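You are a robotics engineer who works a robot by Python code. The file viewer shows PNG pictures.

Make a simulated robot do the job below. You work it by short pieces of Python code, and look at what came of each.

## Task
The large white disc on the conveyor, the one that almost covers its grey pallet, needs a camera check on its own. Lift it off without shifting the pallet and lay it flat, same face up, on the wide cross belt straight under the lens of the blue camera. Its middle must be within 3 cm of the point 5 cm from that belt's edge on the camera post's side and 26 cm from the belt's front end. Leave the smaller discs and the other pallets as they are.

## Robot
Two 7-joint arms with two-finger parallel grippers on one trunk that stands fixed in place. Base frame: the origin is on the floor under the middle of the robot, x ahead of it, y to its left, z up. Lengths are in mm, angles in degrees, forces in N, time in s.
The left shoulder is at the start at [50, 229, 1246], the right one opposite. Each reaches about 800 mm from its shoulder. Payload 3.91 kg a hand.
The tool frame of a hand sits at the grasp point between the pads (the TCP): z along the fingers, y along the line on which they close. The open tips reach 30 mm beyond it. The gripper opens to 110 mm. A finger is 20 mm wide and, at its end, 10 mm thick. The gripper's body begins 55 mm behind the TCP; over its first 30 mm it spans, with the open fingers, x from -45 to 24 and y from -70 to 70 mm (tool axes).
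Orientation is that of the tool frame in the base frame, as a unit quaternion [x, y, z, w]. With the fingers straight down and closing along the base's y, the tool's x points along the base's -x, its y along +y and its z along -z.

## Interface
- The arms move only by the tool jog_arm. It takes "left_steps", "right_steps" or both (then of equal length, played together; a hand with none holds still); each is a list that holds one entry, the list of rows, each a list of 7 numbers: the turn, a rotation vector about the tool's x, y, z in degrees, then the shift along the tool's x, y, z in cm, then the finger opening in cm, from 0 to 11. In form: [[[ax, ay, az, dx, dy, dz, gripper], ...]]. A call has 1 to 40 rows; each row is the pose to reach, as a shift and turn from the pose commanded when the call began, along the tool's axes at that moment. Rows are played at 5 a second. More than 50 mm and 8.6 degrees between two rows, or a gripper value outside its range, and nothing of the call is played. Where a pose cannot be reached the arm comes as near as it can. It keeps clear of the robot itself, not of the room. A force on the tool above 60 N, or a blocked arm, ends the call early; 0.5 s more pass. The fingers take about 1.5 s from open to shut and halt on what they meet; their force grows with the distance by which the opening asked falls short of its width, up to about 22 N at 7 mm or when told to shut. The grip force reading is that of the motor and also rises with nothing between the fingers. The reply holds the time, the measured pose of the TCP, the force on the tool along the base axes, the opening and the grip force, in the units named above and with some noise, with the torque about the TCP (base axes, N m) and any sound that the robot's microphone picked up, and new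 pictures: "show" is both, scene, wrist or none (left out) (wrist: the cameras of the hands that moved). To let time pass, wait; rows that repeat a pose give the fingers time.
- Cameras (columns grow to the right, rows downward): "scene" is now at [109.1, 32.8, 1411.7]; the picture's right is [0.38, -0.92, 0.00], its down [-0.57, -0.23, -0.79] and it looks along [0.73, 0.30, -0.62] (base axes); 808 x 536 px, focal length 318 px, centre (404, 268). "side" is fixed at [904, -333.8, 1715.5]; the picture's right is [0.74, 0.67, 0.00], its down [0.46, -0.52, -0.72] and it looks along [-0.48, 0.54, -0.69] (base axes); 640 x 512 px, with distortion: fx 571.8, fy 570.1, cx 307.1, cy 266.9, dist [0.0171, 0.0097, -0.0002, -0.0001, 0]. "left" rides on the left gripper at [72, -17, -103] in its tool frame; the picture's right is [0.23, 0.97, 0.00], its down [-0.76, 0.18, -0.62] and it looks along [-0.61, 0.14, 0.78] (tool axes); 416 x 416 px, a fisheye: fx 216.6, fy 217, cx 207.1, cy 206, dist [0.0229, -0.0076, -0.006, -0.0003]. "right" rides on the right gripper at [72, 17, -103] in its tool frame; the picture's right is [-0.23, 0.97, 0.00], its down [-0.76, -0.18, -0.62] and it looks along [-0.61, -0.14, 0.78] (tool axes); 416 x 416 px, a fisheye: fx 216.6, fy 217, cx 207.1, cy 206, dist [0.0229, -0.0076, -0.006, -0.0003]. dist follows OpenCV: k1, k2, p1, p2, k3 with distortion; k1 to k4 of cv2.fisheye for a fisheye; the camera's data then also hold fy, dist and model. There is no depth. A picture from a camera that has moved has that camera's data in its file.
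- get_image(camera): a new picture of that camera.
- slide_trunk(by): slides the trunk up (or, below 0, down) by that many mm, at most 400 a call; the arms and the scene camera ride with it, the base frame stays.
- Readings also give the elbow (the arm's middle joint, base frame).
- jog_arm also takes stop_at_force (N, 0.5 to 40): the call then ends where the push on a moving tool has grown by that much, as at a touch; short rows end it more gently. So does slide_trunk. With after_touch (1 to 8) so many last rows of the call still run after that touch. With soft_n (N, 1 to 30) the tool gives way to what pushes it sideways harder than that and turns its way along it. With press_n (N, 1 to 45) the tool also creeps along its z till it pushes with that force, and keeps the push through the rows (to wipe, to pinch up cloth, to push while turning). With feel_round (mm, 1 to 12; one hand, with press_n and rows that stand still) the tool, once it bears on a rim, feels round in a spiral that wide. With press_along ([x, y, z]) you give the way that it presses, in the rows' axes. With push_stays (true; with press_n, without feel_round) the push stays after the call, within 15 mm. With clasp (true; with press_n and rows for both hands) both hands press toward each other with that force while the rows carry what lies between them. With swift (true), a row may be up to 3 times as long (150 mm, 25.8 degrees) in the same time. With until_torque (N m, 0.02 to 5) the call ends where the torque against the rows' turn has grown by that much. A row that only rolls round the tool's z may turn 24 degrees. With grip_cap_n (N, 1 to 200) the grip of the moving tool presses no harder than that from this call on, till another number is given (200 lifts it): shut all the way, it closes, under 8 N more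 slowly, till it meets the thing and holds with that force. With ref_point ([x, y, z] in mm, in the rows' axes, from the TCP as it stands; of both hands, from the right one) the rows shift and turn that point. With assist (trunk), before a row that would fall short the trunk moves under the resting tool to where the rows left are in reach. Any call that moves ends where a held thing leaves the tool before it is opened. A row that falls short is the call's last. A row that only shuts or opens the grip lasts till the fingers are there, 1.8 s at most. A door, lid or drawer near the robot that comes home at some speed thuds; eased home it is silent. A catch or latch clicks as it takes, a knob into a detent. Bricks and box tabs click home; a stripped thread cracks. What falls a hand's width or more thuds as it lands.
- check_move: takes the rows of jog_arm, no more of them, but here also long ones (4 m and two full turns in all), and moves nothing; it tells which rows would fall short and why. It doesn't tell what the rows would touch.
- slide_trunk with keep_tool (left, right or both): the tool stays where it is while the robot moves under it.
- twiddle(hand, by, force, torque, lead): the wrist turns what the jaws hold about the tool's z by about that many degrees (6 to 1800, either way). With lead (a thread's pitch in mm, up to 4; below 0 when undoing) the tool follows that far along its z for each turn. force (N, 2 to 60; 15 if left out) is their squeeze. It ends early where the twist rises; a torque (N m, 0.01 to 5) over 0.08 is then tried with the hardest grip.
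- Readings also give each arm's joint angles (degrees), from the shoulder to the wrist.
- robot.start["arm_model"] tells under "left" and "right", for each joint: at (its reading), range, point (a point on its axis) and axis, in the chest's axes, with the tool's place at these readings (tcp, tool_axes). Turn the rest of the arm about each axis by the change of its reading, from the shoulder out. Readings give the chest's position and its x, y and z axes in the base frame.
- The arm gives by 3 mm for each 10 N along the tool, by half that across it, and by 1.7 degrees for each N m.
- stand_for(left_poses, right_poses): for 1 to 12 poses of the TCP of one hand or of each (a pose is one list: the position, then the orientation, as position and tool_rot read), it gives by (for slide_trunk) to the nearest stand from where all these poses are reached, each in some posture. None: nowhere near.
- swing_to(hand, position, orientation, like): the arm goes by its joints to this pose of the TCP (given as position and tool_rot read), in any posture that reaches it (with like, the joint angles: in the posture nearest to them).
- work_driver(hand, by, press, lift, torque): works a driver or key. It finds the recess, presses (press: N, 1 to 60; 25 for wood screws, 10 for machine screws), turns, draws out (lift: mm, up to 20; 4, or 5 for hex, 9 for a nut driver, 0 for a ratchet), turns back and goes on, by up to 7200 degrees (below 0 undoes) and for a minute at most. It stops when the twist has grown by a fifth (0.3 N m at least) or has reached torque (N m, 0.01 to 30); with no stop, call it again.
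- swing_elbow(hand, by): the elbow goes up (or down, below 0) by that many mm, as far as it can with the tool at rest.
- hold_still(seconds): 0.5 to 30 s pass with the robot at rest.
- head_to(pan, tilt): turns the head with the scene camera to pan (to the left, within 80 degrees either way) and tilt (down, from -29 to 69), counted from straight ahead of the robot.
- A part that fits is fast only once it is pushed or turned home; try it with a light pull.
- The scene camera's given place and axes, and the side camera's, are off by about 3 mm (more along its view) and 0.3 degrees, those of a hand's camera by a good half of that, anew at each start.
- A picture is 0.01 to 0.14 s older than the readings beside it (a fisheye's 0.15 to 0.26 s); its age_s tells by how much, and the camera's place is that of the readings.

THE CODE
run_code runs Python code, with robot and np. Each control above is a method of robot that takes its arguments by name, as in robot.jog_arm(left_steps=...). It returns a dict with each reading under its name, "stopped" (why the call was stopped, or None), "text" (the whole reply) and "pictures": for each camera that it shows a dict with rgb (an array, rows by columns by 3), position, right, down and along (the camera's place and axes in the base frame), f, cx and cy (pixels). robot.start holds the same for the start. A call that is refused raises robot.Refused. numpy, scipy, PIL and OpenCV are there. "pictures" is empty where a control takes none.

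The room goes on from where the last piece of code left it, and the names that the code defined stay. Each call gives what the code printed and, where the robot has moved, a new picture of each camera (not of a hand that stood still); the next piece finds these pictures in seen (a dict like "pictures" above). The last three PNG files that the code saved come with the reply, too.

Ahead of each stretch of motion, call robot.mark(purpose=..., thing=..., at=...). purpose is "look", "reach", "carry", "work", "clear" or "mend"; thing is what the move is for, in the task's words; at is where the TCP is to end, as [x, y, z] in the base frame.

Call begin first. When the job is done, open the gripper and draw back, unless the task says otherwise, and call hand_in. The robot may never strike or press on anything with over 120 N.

Request:
begin()

```text
The code runs in /workdir/runs/start0.
time: 0.0
left_position: [393.0, 311.3, 1340.7]
left_tool_rot: [0.0, 1.0, 0.0, 0.001]
left_contact_force: [0.5, -0.2, 0.5]
left_moment: [-0.03, 0.01, -0.01]
left_finger_gap: 110.1
left_grasp_force: 0.0
left_joint angles: [-18.2, 133.9, 42.1, 91.7, 132.8, -101.9, 29.8]
left_elbow: [134.1, 441.7, 1454.9]
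right_position: [350.8, -13.0, 1329.8]
right_tool_rot: [0.0, 1.0, 0.0, 0.0]
right_contact_force: [-0.1, -0.1, -0.1]
right_moment: [-0.01, 0.04, -0.01]
right_finger_gap: 110.2
right_grasp_force: 0.1
right_joint angles: [116.4, 13.0, -69.6, 89.3, -62.0, 114.3, -92.8]
right_elbow: [322.0, -282.2, 1386.8]
trunk travel left (down, up): [-466.0, 37.0]
chest position: [0.3, -1.8, 1247.5]
chest axes: [[1.0, 0.0, 0.0], [0.0, 1.0, 0.0], [0.0, 0.0, 1.0]]
head pan, tilt: [22.4, 38.0]
at 0 s; pictures: scene, right, left, side
```

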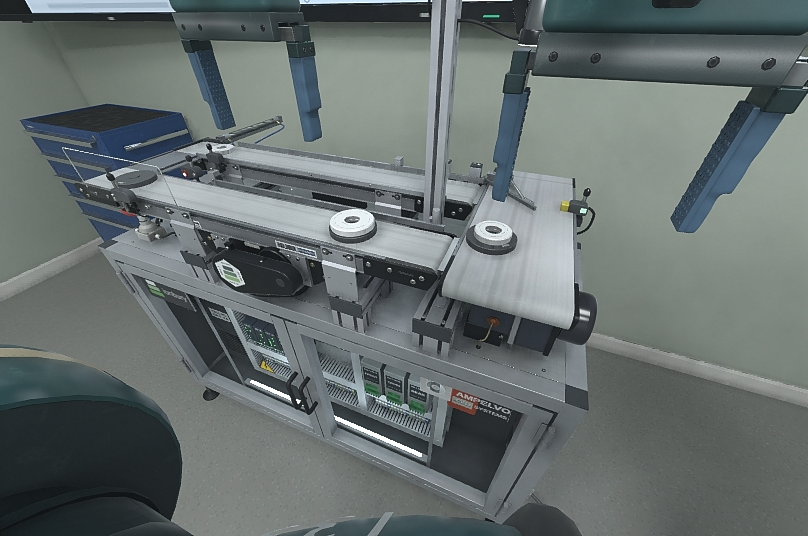

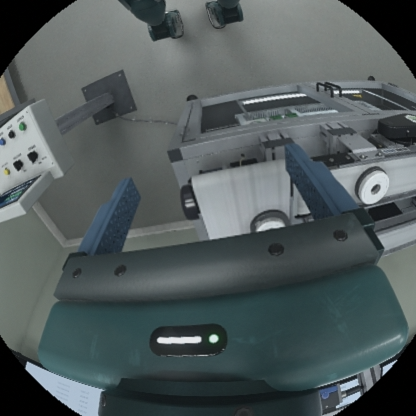

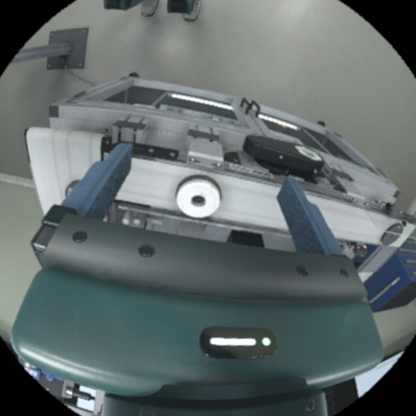

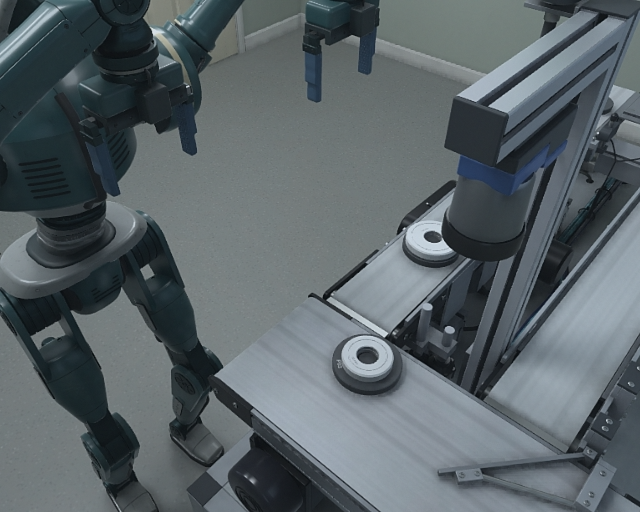

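```python
from PIL import Image
import cv2
S=robot.start
print(S.keys())
P=S['pictures']
for k,v in P.items():
    print(k,{a:b for a,b in v.items() if a!='rgb'})
    Image.fromarray(v['rgb']).save(f'{k}0.png')
print(S['arm_model'])
def crop(pic,box,sc,name):
    im=Image.fromarray(pic['rgb']).crop(box)
    im=im.resize((im.width*sc,im.height*sc),Image.BICUBIC); im.save(name)
crop(P['scene'],(300,130,620,360),4,'a.png')
crop(P['side'],(300,180,540,420),5,'b.png')
crop(P['left'],(130,130,270,270),7,'c.png')
```

```text
dict_keys(['stopped', 'text', 'time', 'left_position', 'left_tool_rot', 'left_contact_force', 'left_moment', 'left_finger_gap', 'left_grasp_force', 'left_joint angles', 'left_elbow', 'right_position', 'right_tool_rot', 'right_contact_force', 'right_moment', 'right_finger_gap', 'right_grasp_force', 'right_joint angles', 'right_elbow', 'trunk travel left (down, up)', 'chest position', 'chest axes', 'head pan, tilt', 'pictures', 'arm_model'])
scene {'position': array([ 109.1,   32.8, 1411.7]), 'right': array([ 0.3806, -0.9247,  0.    ]), 'down': array([-0.5689, -0.2342, -0.7883]), 'along': array([ 0.729 ,  0.3001, -0.6152]), 'f': 317.8, 'cx': 404.0, 'cy': 268.0, 'age_s': 0.104}
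right {'position': array([ 280.1,    6. , 1432.7]), 'right': array([0.2268, 0.974 , 0.0011]), 'down': array([ 0.7611, -0.1779,  0.6237]), 'along': array([ 0.6077, -0.1405, -0.7816]), 'f': 216.6, 'cx': 207.1, 'cy': 206.0, 'fy': 217.0, 'dist': array([ 0.0229, -0.0076, -0.006 , -0.0003]), 'model': 'fisheye', 'age_s': 0.189}
left {'position': array([ 321.1,  293.7, 1443.8]), 'right': array([-2.259e-01,  9.741e-01, -5.000e-04]), 'down': array([0.7621, 0.177 , 0.6228]), 'along': array([ 0.6068,  0.1404, -0.7824]), 'f': 216.6, 'cx': 207.1, 'cy': 206.0, 'fy': 217.0, 'dist': array([ 0.0229, -0.0076, -0.006 , -0.0003]), 'model': 'fisheye', 'age_s': 0.184}
side {'position': array([ 904. , -333.8, 1715.5]), 'right': array([0.7441, 0.6681, 0.    ]), 'down': array([ 0.4631, -0.5158, -0.7207]), 'along': array([-0.4815,  0.5363, -0.6932]), 'f': 571.8, 'cx': 307.1, 'cy': 266.9, 'fy': 570.1, 'dist': array([ 0.0171,  0.0097, -0.0002, -0.0001,  0.    ]), 'model': 'radial', 'age_s': 0.109}
{'left': {'at': [-18.24, 133.89, 42.09, 91.7, 132.81, -101.93, 29.78], 'range': [[-66.0, 170.0], [-23.0, 147.0], [-147.0, 147.0], [2.0, 144.0], [-164.0, 164.0], [-115.0, 115.0], [-172.0, 172.0]], 'point': [[50.0, 164.6, 0.0], [50.0, 229.0, 0.0], [70.2, 296.0, 61.2], [134.4, 443.1, 208.7], [220.8, 410.6, 241.8], [394.0, 311.5, 284.0], [394.0, 311.5, 229.0]], 'axis': [[0.0, -1.0, 0.0], [0.9497, 0.0, -0.313], [-0.217, -0.7207, -0.6585], [0.4691, 0.5145, -0.7177], [-0.8492, 0.4858, -0.2068], [-0.4966, -0.868, 0.0], [-0.0001, 0.0, 1.0]], 'slides': [False, False, False, False, False, False, False], 'tcp': [394.0, 311.5, 94.0], 'tool_axes': [[-1.0, -0.0001, -0.0001], [-0.0001, 1.0, 0.0], [0.0001, 0.0, -1.0]]}, 'right': {'at': [116.35, 13.03, -69.57, 89.35, -62.0, 114.29, -92.79], 'range': [[-66.0, 170.0], [-23.0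, 147.0], [-147.0, 147.0], [2.0, 144.0], [-164.0, 164.0], [-115.0, 115.0], [-172.0, 172.0]], 'point': [[50.0, -164.6, 0.0], [50.0, -229.0, 0.0], [131.2, -250.0, 40.2], [321.3, -280.7, 142.2], [343.0, -198.0, 190.3], [352.1, -12.3, 274.2], [352.1, -12.3, 219.2]], 'axis': [[0.0, -1.0, 0.0], [0.4439, 0.0, -0.8961], [0.873, -0.2255, 0.4324], [-0.4865, -0.3401, 0.8048], [0.0444, 0.9103, 0.4116], [-0.9988, 0.0486, 0.0001], [-0.0001, 0.0002, -1.0]], 'slides': [False, False, False, False, False, False, False], 'tcp': [352.1, -12.2, 84.2], 'tool_axes': [[-1.0, 0.0, 0.0001], [0.0, 1.0, 0.0002], [-0.0001, 0.0002, -1.0]]}}
at 0 s; pictures: a.png, b.png, c.png
```

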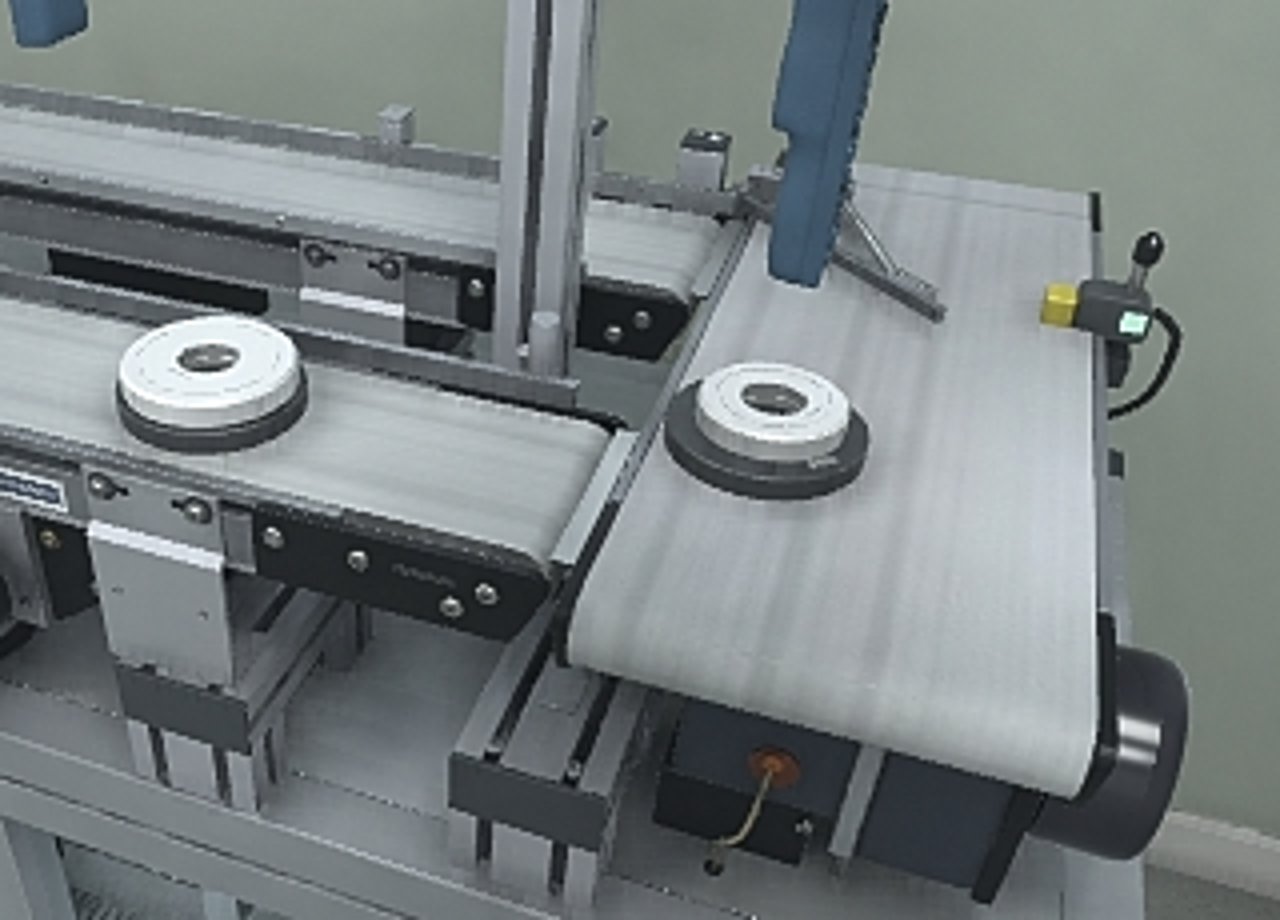

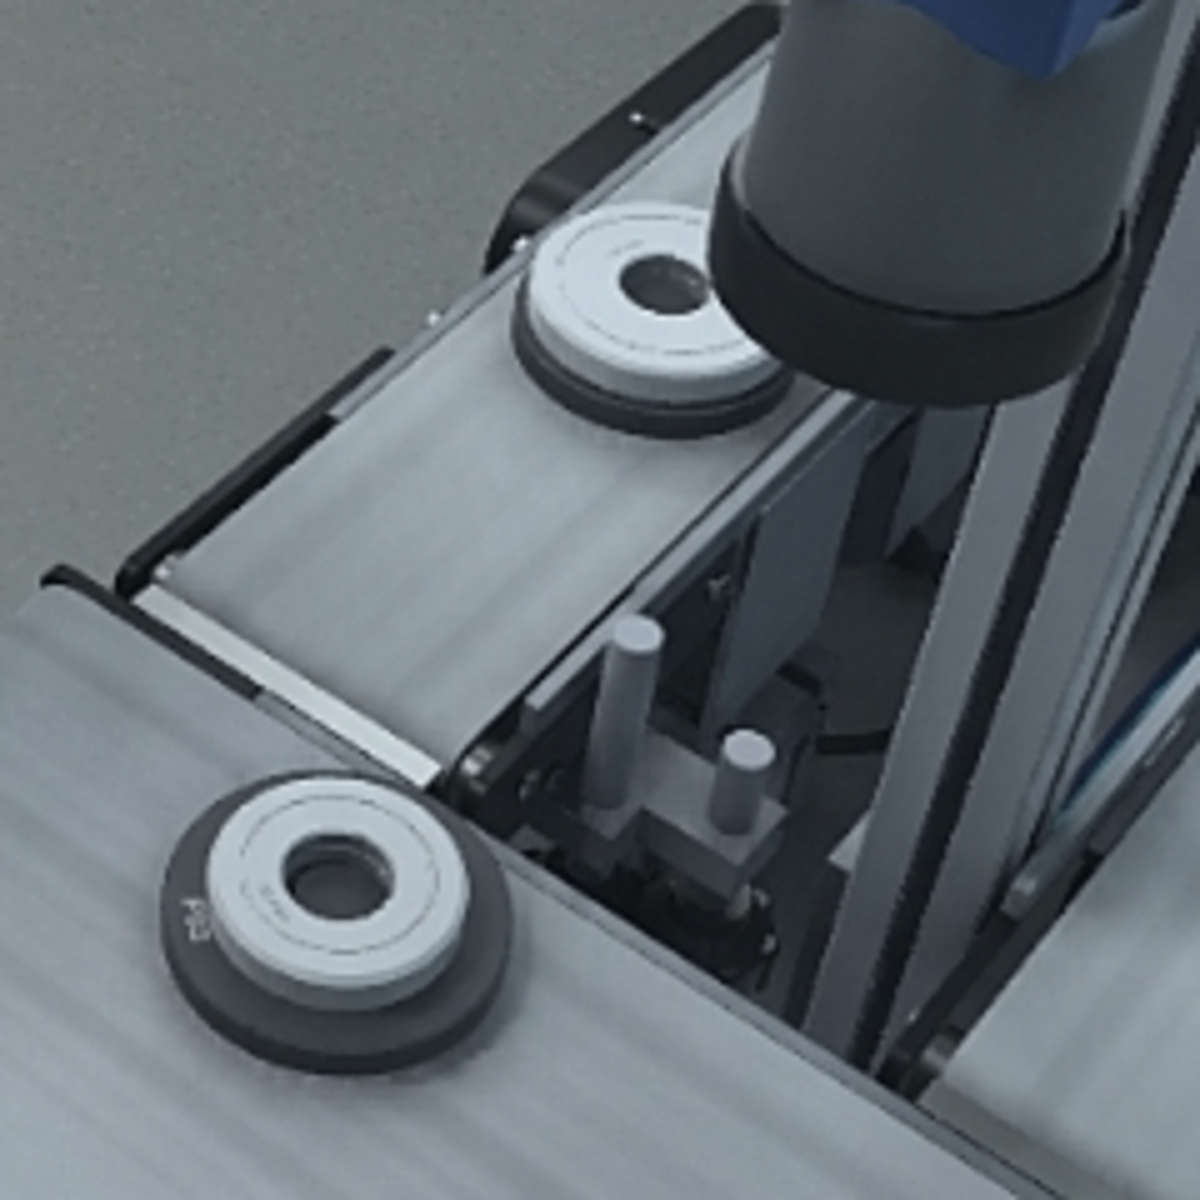

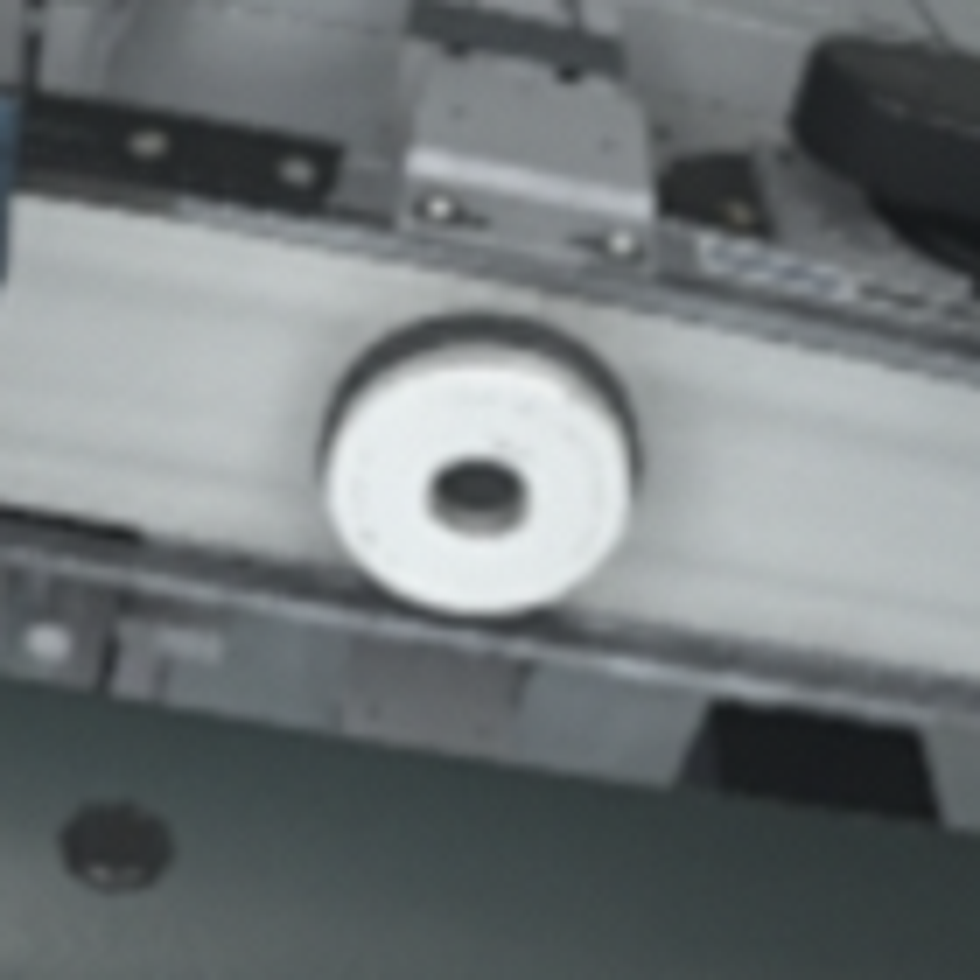

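```python
from scipy.optimize import least_squares
from scipy.spatial.transform import Rotation as Rot
def ray(p,u,v):
    K=np.array([[p['f'],0,p['cx']],[0,p.get('fy',p['f']),p['cy']],[0,0,1.]])
    pt=np.array([[[u,v]]],float)
    if p.get('model')=='fisheye': n=cv2.fisheye.undistortPoints(pt,K,np.array(p['dist'],float))[0,0]
    elif 'dist' in p: n=cv2.undistortPoints(pt,K,np.array(p['dist'],float))[0,0]
    else: n=np.array([(u-p['cx'])/p['f'],(v-p['cy'])/p['f']])
    d=n[0]*p['right']+n[1]*p['down']+p['along']
    return np.array(p['position'],float),d/np.linalg.norm(d)
def proj(p,X):
    X=np.atleast_2d(np.array(X,float))-p['position']
    c=np.stack([X@p['right'],X@p['down'],X@p['along']],1)
    x=c[:,0]/c[:,2];y=c[:,1]/c[:,2]
    if p.get('model')=='fisheye':
        rr=np.hypot(c[:,0],c[:,1]); th=np.arctan2(rr,c[:,2]);k=p['dist']
        td=th*(1+k[0]*th**2+k[1]*th**4+k[2]*th**6+k[3]*th**8)
        x=c[:,0]/rr*td;y=c[:,1]/rr*td
    elif 'dist' in p:
        k1,k2,p1,p2,k3=p['dist'];r2=x*x+y*y;f=1+k1*r2+k2*r2**2+k3*r2**3
        x,y=x*f+2*p1*x*y+p2*(r2+2*x*x),y*f+p1*(r2+2*y*y)+2*p2*x*y
    return np.stack([p['cx']+p['f']*x,p['cy']+p.get('fy',p['f'])*y],1)
def tri(obs):
    A=np.zeros((3,3));b=np.zeros(3);rs=[ray(*o) for o in obs]
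    for o,d in rs:
        M=np.eye(3)-np.outer(d,d);A+=M;b+=M@o
    X=np.linalg.solve(A,b)
    return X,[round(float(np.linalg.norm(np.cross(X-o,d))),1) for o,d in rs]
def onz(p,u,v,z):
    o,d=ray(p,u,v);return o+d*(z-o[2])/d[2]
sc,sd,lf,rt=P['scene'],P['side'],P['left'],P['right']
A=lambda x,y:(sc,300+x/4-.5,130+y/4-.5)
B=lambda x,y:(sd,300+x/5-.5,180+y/5-.5)
C=lambda x,y:(lf,130+x/7-.5,130+y/7-.5)
print('big hole',tri([A(207,357),B(664,284),C(479,495)]))
print('big hole',tri([A(207,357),B(664,284)]))
print('small hole',tri([A(774,398),B(338,875)]))
crop(sc,(60,110,300,250),5,'a.png')
crop(sd,(190,260,640,512),3,'b.png')
crop(sd,(400,0,640,280),4,'c.png')
```

```text
big hole (array([ 579.33485372,  335.91189447, 1100.93691515]), [4.0, 2.4, 2.5])
big hole (array([ 580.52373461,  337.09123786, 1101.1872228 ]), [3.0, 3.0])
small hole (array([ 649.80738099,   72.40277295, 1100.56876549]), [2.5, 2.5])
at 0 s; pictures: a.png, b.png, c.png
```

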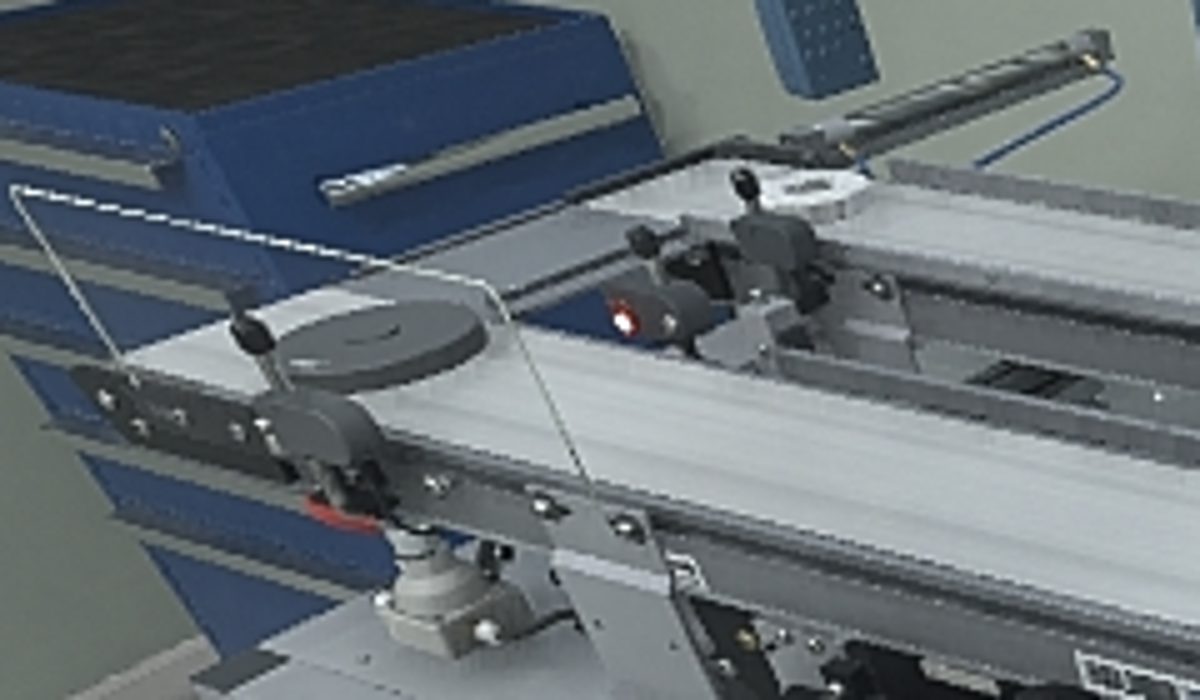

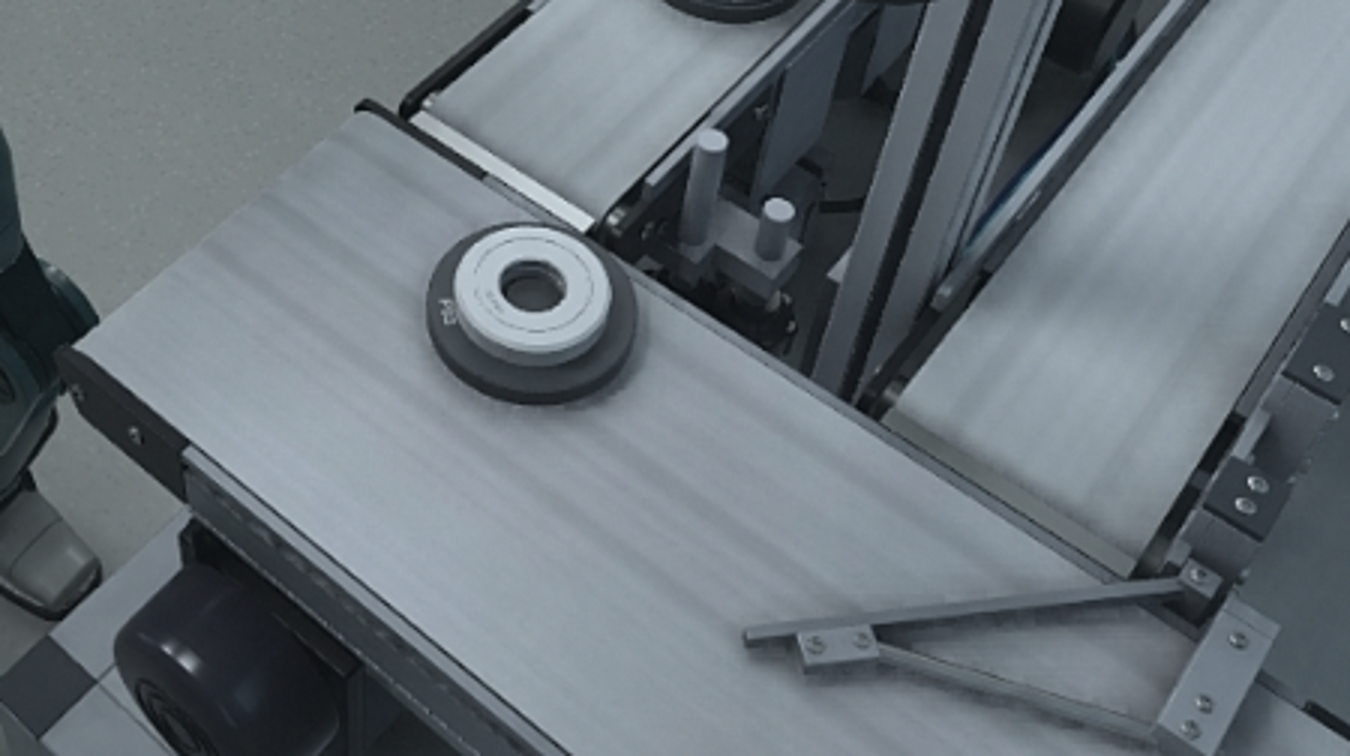

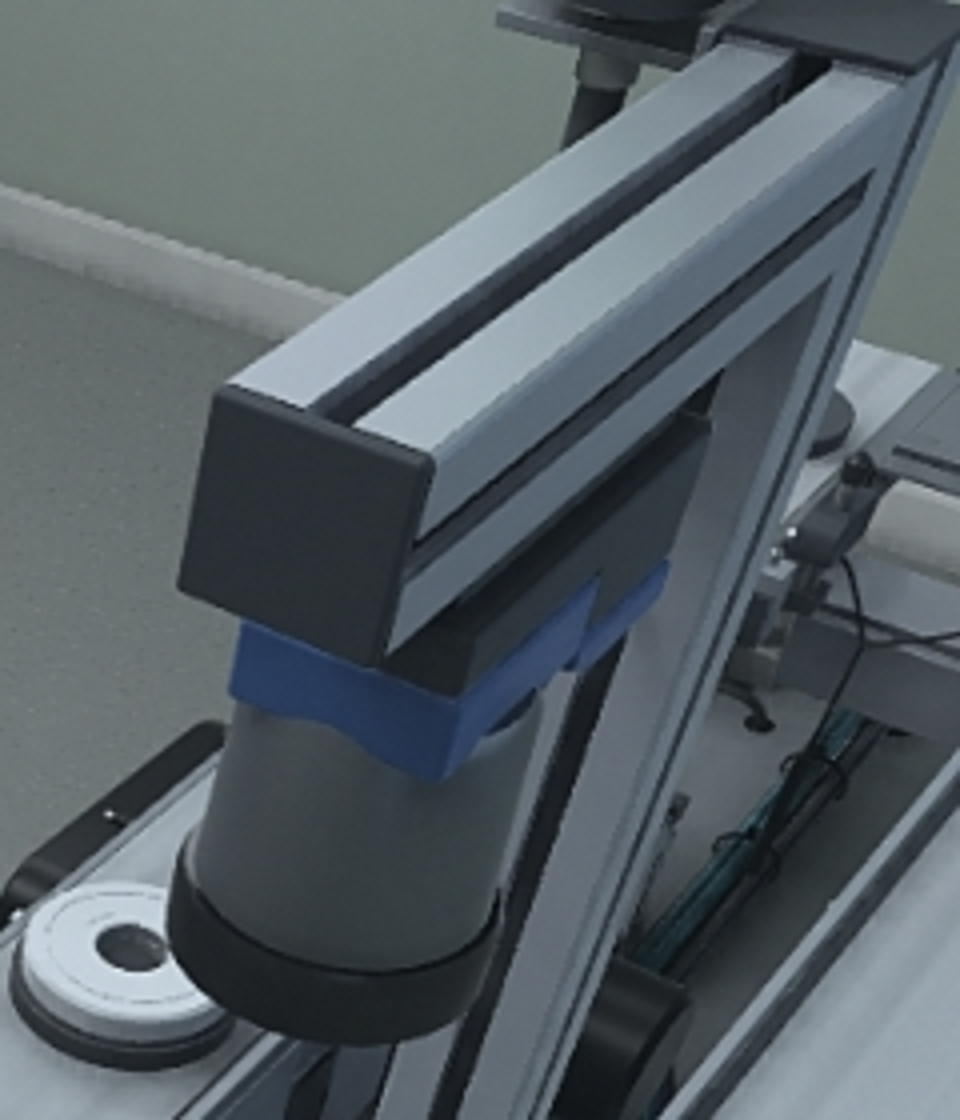

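```python
def avg(cam,n=6):
    ps=[robot.get_image(camera=cam)['pictures'][cam] for i in range(n)]
    p=dict(ps[-1]);p['rgb']=np.mean([q['rgb'].astype(float) for q in ps],0).round().astype(np.uint8);return p
sc=avg('scene');sd=avg('side');lf=avg('left');rt=avg('right')
print({a:b for a,b in sc.items() if a!='rgb'})
crop(sc,(322,200,382,250),18,'a.png')
crop(sd,(395,210,465,275),15,'b.png')
crop(sc,(460,212,524,262),18,'c.png')
```

```text
{'position': array([ 109.1,   32.8, 1411.7]), 'right': array([ 0.3806, -0.9247,  0.    ]), 'down': array([-0.5689, -0.2342, -0.7883]), 'along': array([ 0.729 ,  0.3001, -0.6152]), 'f': 317.8, 'cx': 404.0, 'cy': 268.0, 'age_s': 0.104}
at 0 s; pictures: a.png, b.png, c.png
```

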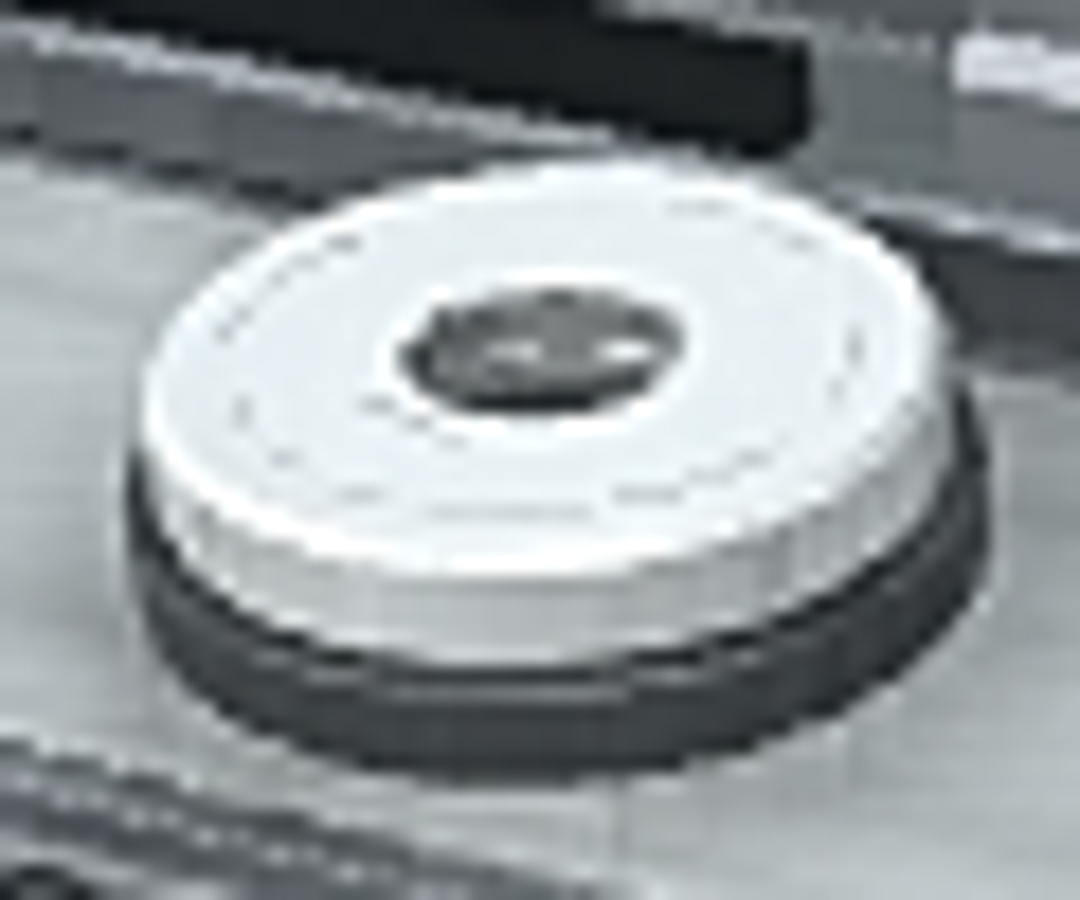

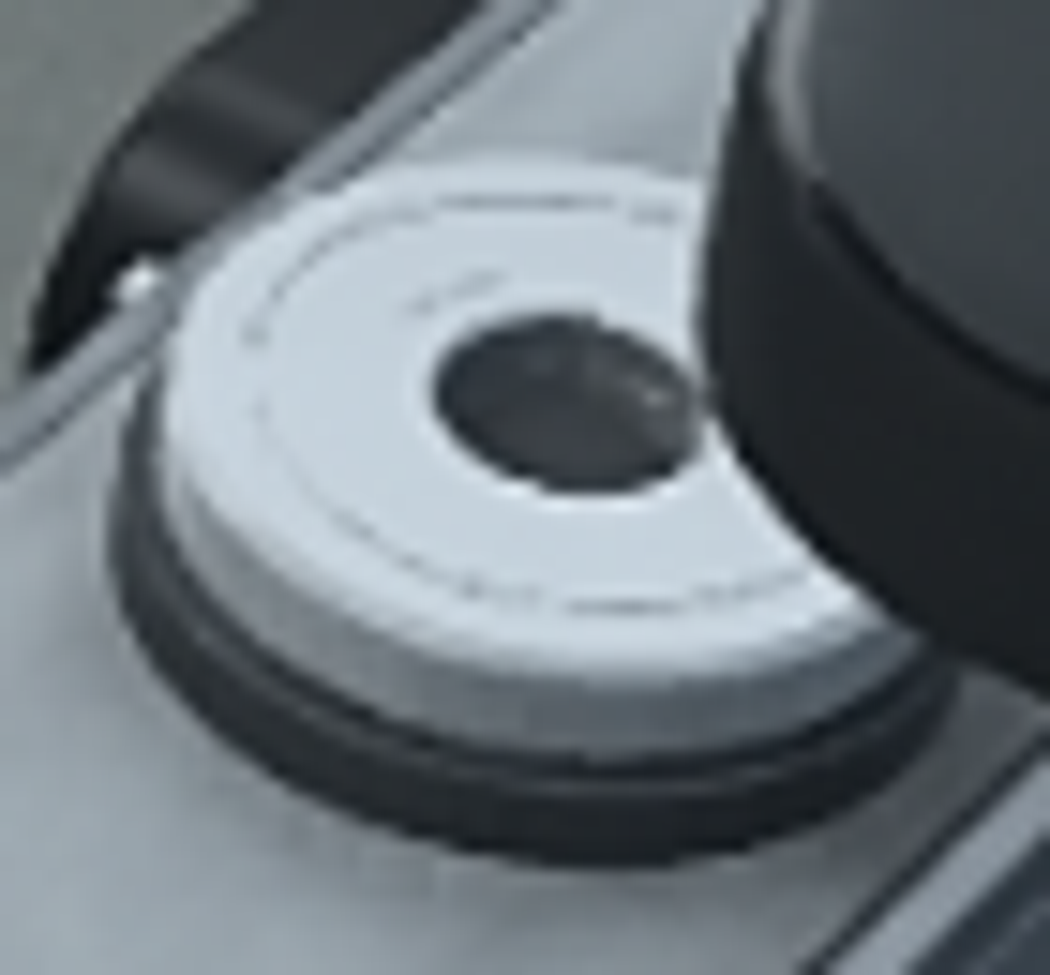

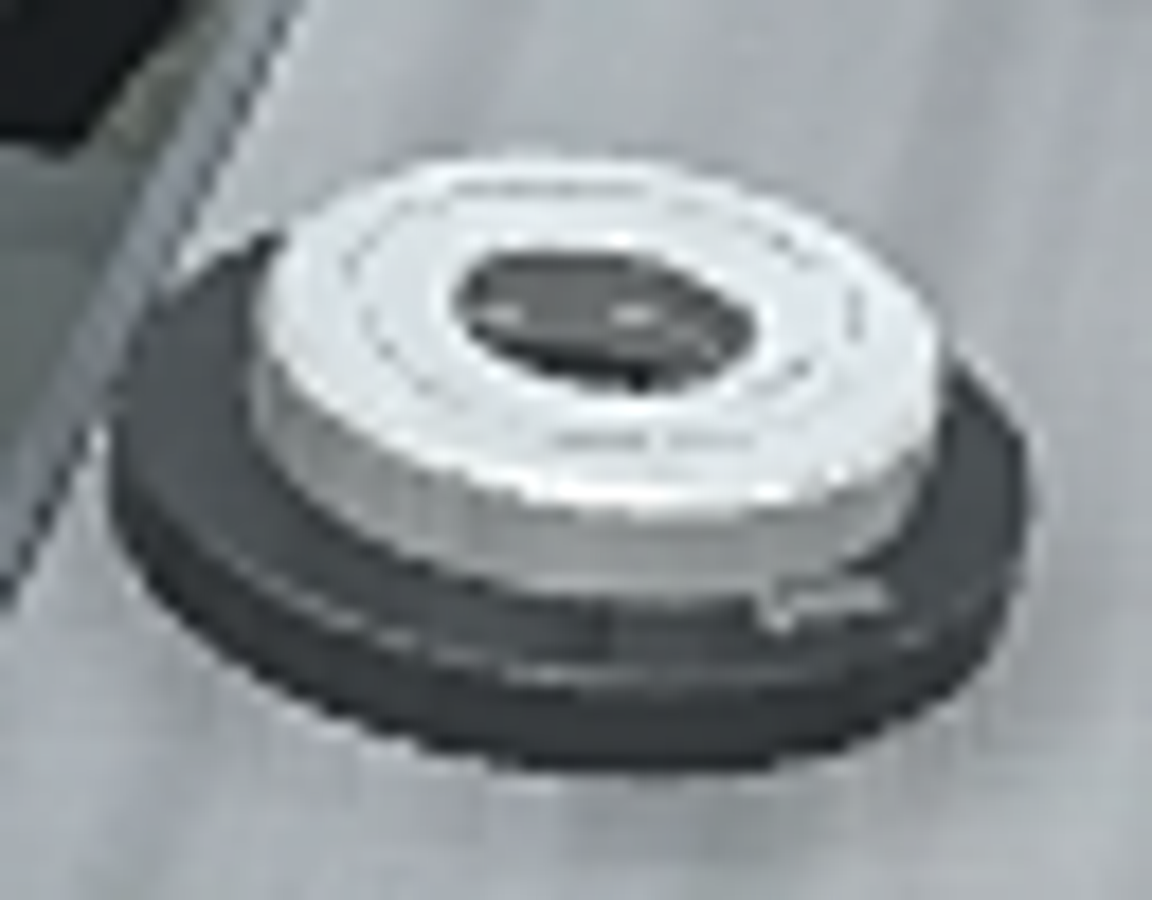

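```python
A=lambda x,y:(sc,322+x/18-.5,200+y/18-.5)
B=lambda x,y:(sd,395+x/15-.5,210+y/15-.5)
A2=lambda x,y:(sc,460+x/18-.5,212+y/18-.5)
C=lambda x,y:(lf,130+x/7-.5,130+y/7-.5)
print(tri([A(543,351),B(570,403)]),tri([A(543,351),C(479,495)]),tri([B(570,403),C(479,495)]))
def fitc(obs,z):
    pts=np.array([onz(*o,z)[:2] for o in obs])
    r=least_squares(lambda q:np.hypot(*(pts-q[:2]).T)-q[2],[*pts.mean(0),40]);return r.x.round(1),np.abs(r.fun).max().round(1)
def fitz(obs,c):
    r=least_squares(lambda q:[np.hypot(*(onz(*o,q[0])[:2]-c))-q[1] for o in obs],[1090,45]);return r.x.round(1),np.abs(r.fun).max().round(1)
Z=1101
for F,h,top,bot,pb in [(A,(543,351),[(140,400),(190,310),(330,212),(480,168),(860,218),(940,330),(880,440),(740,530),(500,580),(300,550),(190,490)],[(170,535),(250,612),(380,655),(520,665),(680,635),(820,570),(920,490)],[(135,590),(190,685),(330,755),(520,782),(720,750),(880,675),(985,540)]),
  (B,(570,403),[(165,370),(215,255),(370,172),(520,155),(680,178),(850,600),(740,660),(600,675),(430,635),(280,550)],[(190,560),(290,665),(450,742),(610,765),(780,730),(900,655)],[(110,560),(170,680),(300,785),(450,848),(620,870),(800,830),(940,730)])]:
    c=onz(*F(*h),Z)[:2];print('c',c,'top',fitc([F(*p) for p in top],Z))
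    print('bot',fitz([F(*p) for p in bot],c),'pallet bottom',fitz([F(*p) for p in pb],c))
print('left',onz(*C(479,495),Z),fitc([C(*p) for p in [(326,490),(370,400),(480,365),(590,405),(632,495),(585,580),(480,615),(370,580)]],Z))
def ortho(p,z,x0,x1,y0,y1,s,name,marks=[]):
    xs=np.arange(x1,x0,-1/s);ys=np.arange(y1,y0,-1/s)
    X,Y=np.meshgrid(xs,ys,indexing='ij')
    uv=proj(p,np.stack([X.ravel(),Y.ravel(),np.full(X.size,z)],1)).reshape(*X.shape,2).astype(np.float32)
    im=cv2.remap(p['rgb'],uv[...,0],uv[...,1],cv2.INTER_CUBIC)
    for x in range(int(np.ceil(x0/50))*50,x1,50):
        for y in range(int(np.ceil(y0/50))*50,y1,50):
            cv2.drawMarker(im,(int((y1-y)*s),int((x1-x)*s)),(255,0,0),cv2.MARKER_CROSS,7)
        cv2.putText(im,str(x),(0,int((x1-x)*s)),0,.45,(255,255,0))
    for y in range(int(np.ceil(y0/50))*50,y1,50): cv2.putText(im,str(y),(int((y1-y)*s)-12,12),0,.45,(255,255,0))
    for x,y,r in marks: cv2.circle(im,(int((y1-y)*s),int((x1-x)*s)),int(r*s),(0,255,0),1)
    Image.fromarray(im).save(name)
ortho(sc,1076,440,1000,-150,450,2,'a.png')
ortho(sd,1076,440,1000,-150,450,2,'b.png')
ortho(rt,1076,440,1000,-150,450,2,'c.png')
```

```text
(array([ 580.89492309,  336.75298846, 1100.92842419]), [2.5, 2.5]) (array([ 571.82676346,  333.06648165, 1108.34093683]), [0.5, 0.5]) (array([ 579.93561078,  335.23823177, 1097.88343398]), [0.9, 0.9])
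c [583.68263901 340.24484667] top (array([582.5, 339.4,  44.4]), np.float64(2.2))
bot (array([1088. ,   42.6]), np.float64(2.5)) pallet bottom (array([1076.1,   47.3]), np.float64(0.9))
c [581.81819179 332.9366033 ] top (array([581.1, 332.4,  42.8]), np.float64(1.6))
bot (array([1086.2,   41.9]), np.float64(0.5)) pallet bottom (array([1076.2,   47.2]), np.float64(0.8))
left [ 576.82269333  334.20074623 1101.        ] (array([577.9, 334. ,  44. ]), np.float64(0.8))
at 0 s; pictures: a.png, b.png, c.png
```

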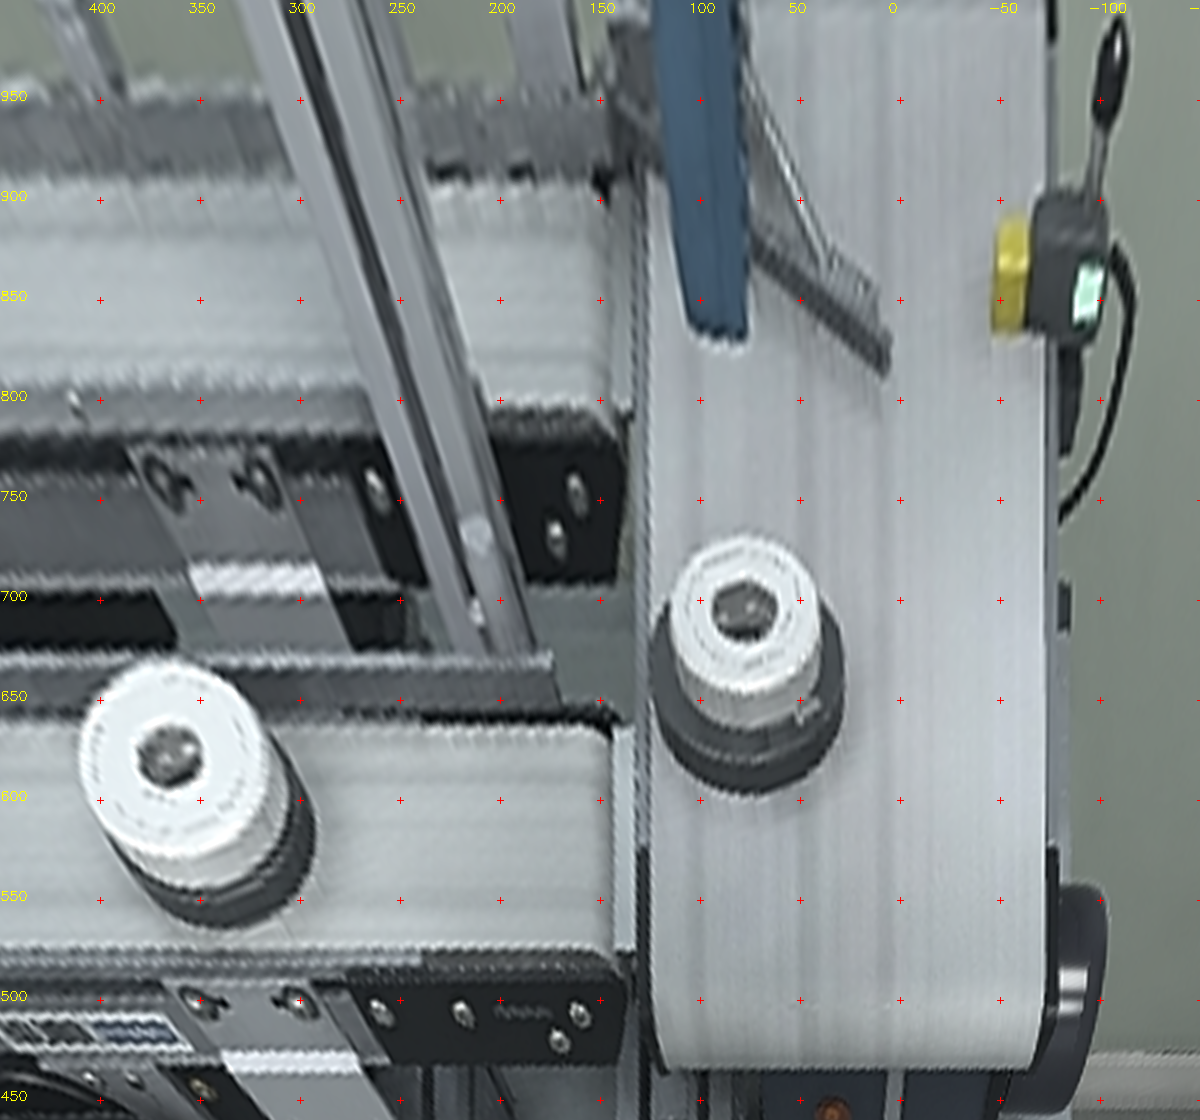

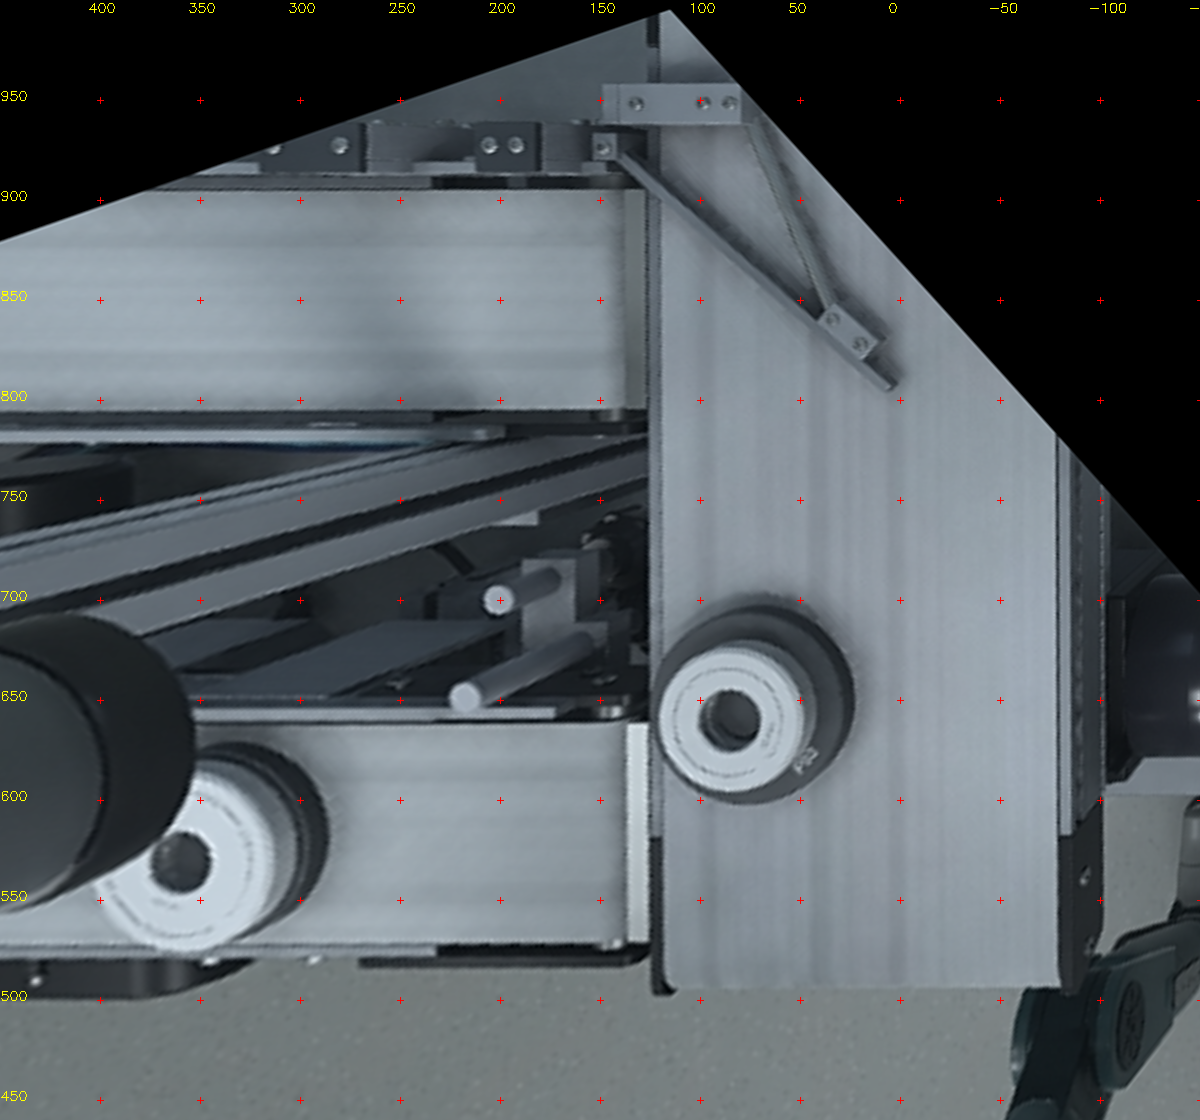

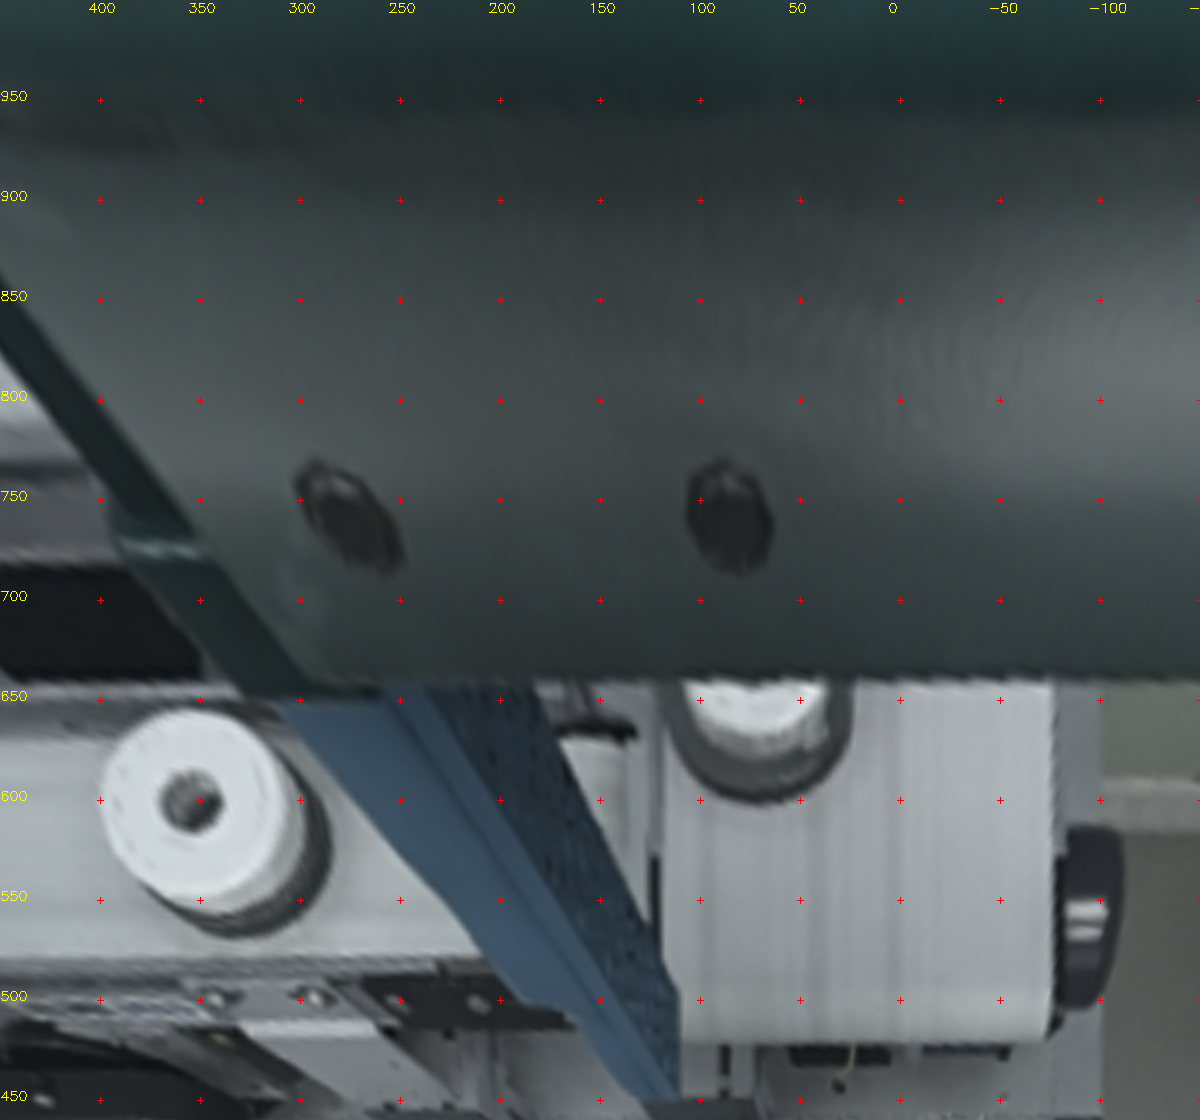

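```python
A=lambda x,y:(sc,300+x/4-.5,130+y/4-.5)
B=lambda x,y:(sd,300+x/5-.5,180+y/5-.5)
D=lambda x,y:(sd,400+x/4-.5,y/4-.5)
print('pin1',tri([A(545,318),B(637,634)]))
print('rail end',tri([A(577,383),B(532,704)]))
print('guide tip',tri([A(941,311),(sd,190+747/3-.5,260+634/3-.5)]))
lens=[D(168,925),D(190,975),D(250,1022),D(340,1046),D(430,1033),D(485,990)]
for z in (1360,1370,1376,1385): print(z,fitc(lens,z))
# post silhouettes as vertical planes
for nm,o in [('scL',A(497,300)),('scR',A(583,280)),('sdL',B(985,420)),('sdR',B(1200,420))]:
    o_,d=ray(*o);print(nm,[(x,round(o_[1]+d[1]/d[0]*(x-o_[0]))) for x in (735,740,775,780)])
def Rt(tilt,yaw): return Rot.from_euler('z',yaw,degrees=True)*Rot.from_euler('y',180-tilt,degrees=True)
for yaw in (0,-12):
  for t in (25,30,33,36,40):
    R=Rt(t,yaw);tip=np.array([762,71,1084.]);p=tip-R.apply([0,0,30])
    r=robot.stand_for(left_poses=[list(p)+list(R.as_quat())]);print(yaw,t,r['text'])
crop(sd,(40,20,240,220),5,'a.png')
crop(sd,(280,0,400,120),7,'b.png')
crop(lf,(0,0,416,416),2,'c.png')
```

```text
pin1 (array([ 664.75496862,  190.71404756, 1111.28377332]), [2.7, 2.7])
rail end (array([ 648.35134484,  167.24577004, 1088.0950299 ]), [2.7, 2.7])
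guide tip (array([ 807.50160339,    5.29367395, 1083.90195594]), [2.9, 2.9])
1360 (array([750.4,  85.1,  37.1]), np.float64(0.6))
1370 (array([754.8,  73.3,  36. ]), np.float64(0.6))
1376 (array([757.3,  66.2,  35.4]), np.float64(0.5))
1385 (array([761.2,  55.6,  34.5]), np.float64(0.5))
scL [(735, 242), (740, 244), (775, 255), (780, 257)]
scR [(735, 193), (740, 194), (775, 203), (780, 204)]
sdL [(735, 205), (740, 190), (775, 78), (780, 62)]
sdR [(735, 416), (740, 393), (775, 238), (780, 216)]
0 25 by: None
0 30 by: None
0 33 by: None
0 36 by: None
0 40 by: None
-12 25 by: None
-12 30 by: None
-12 33 by: None
-12 36 by: None
-12 40 by: None
at 0 s; pictures: scene, side, a.png, b.png, c.png
```

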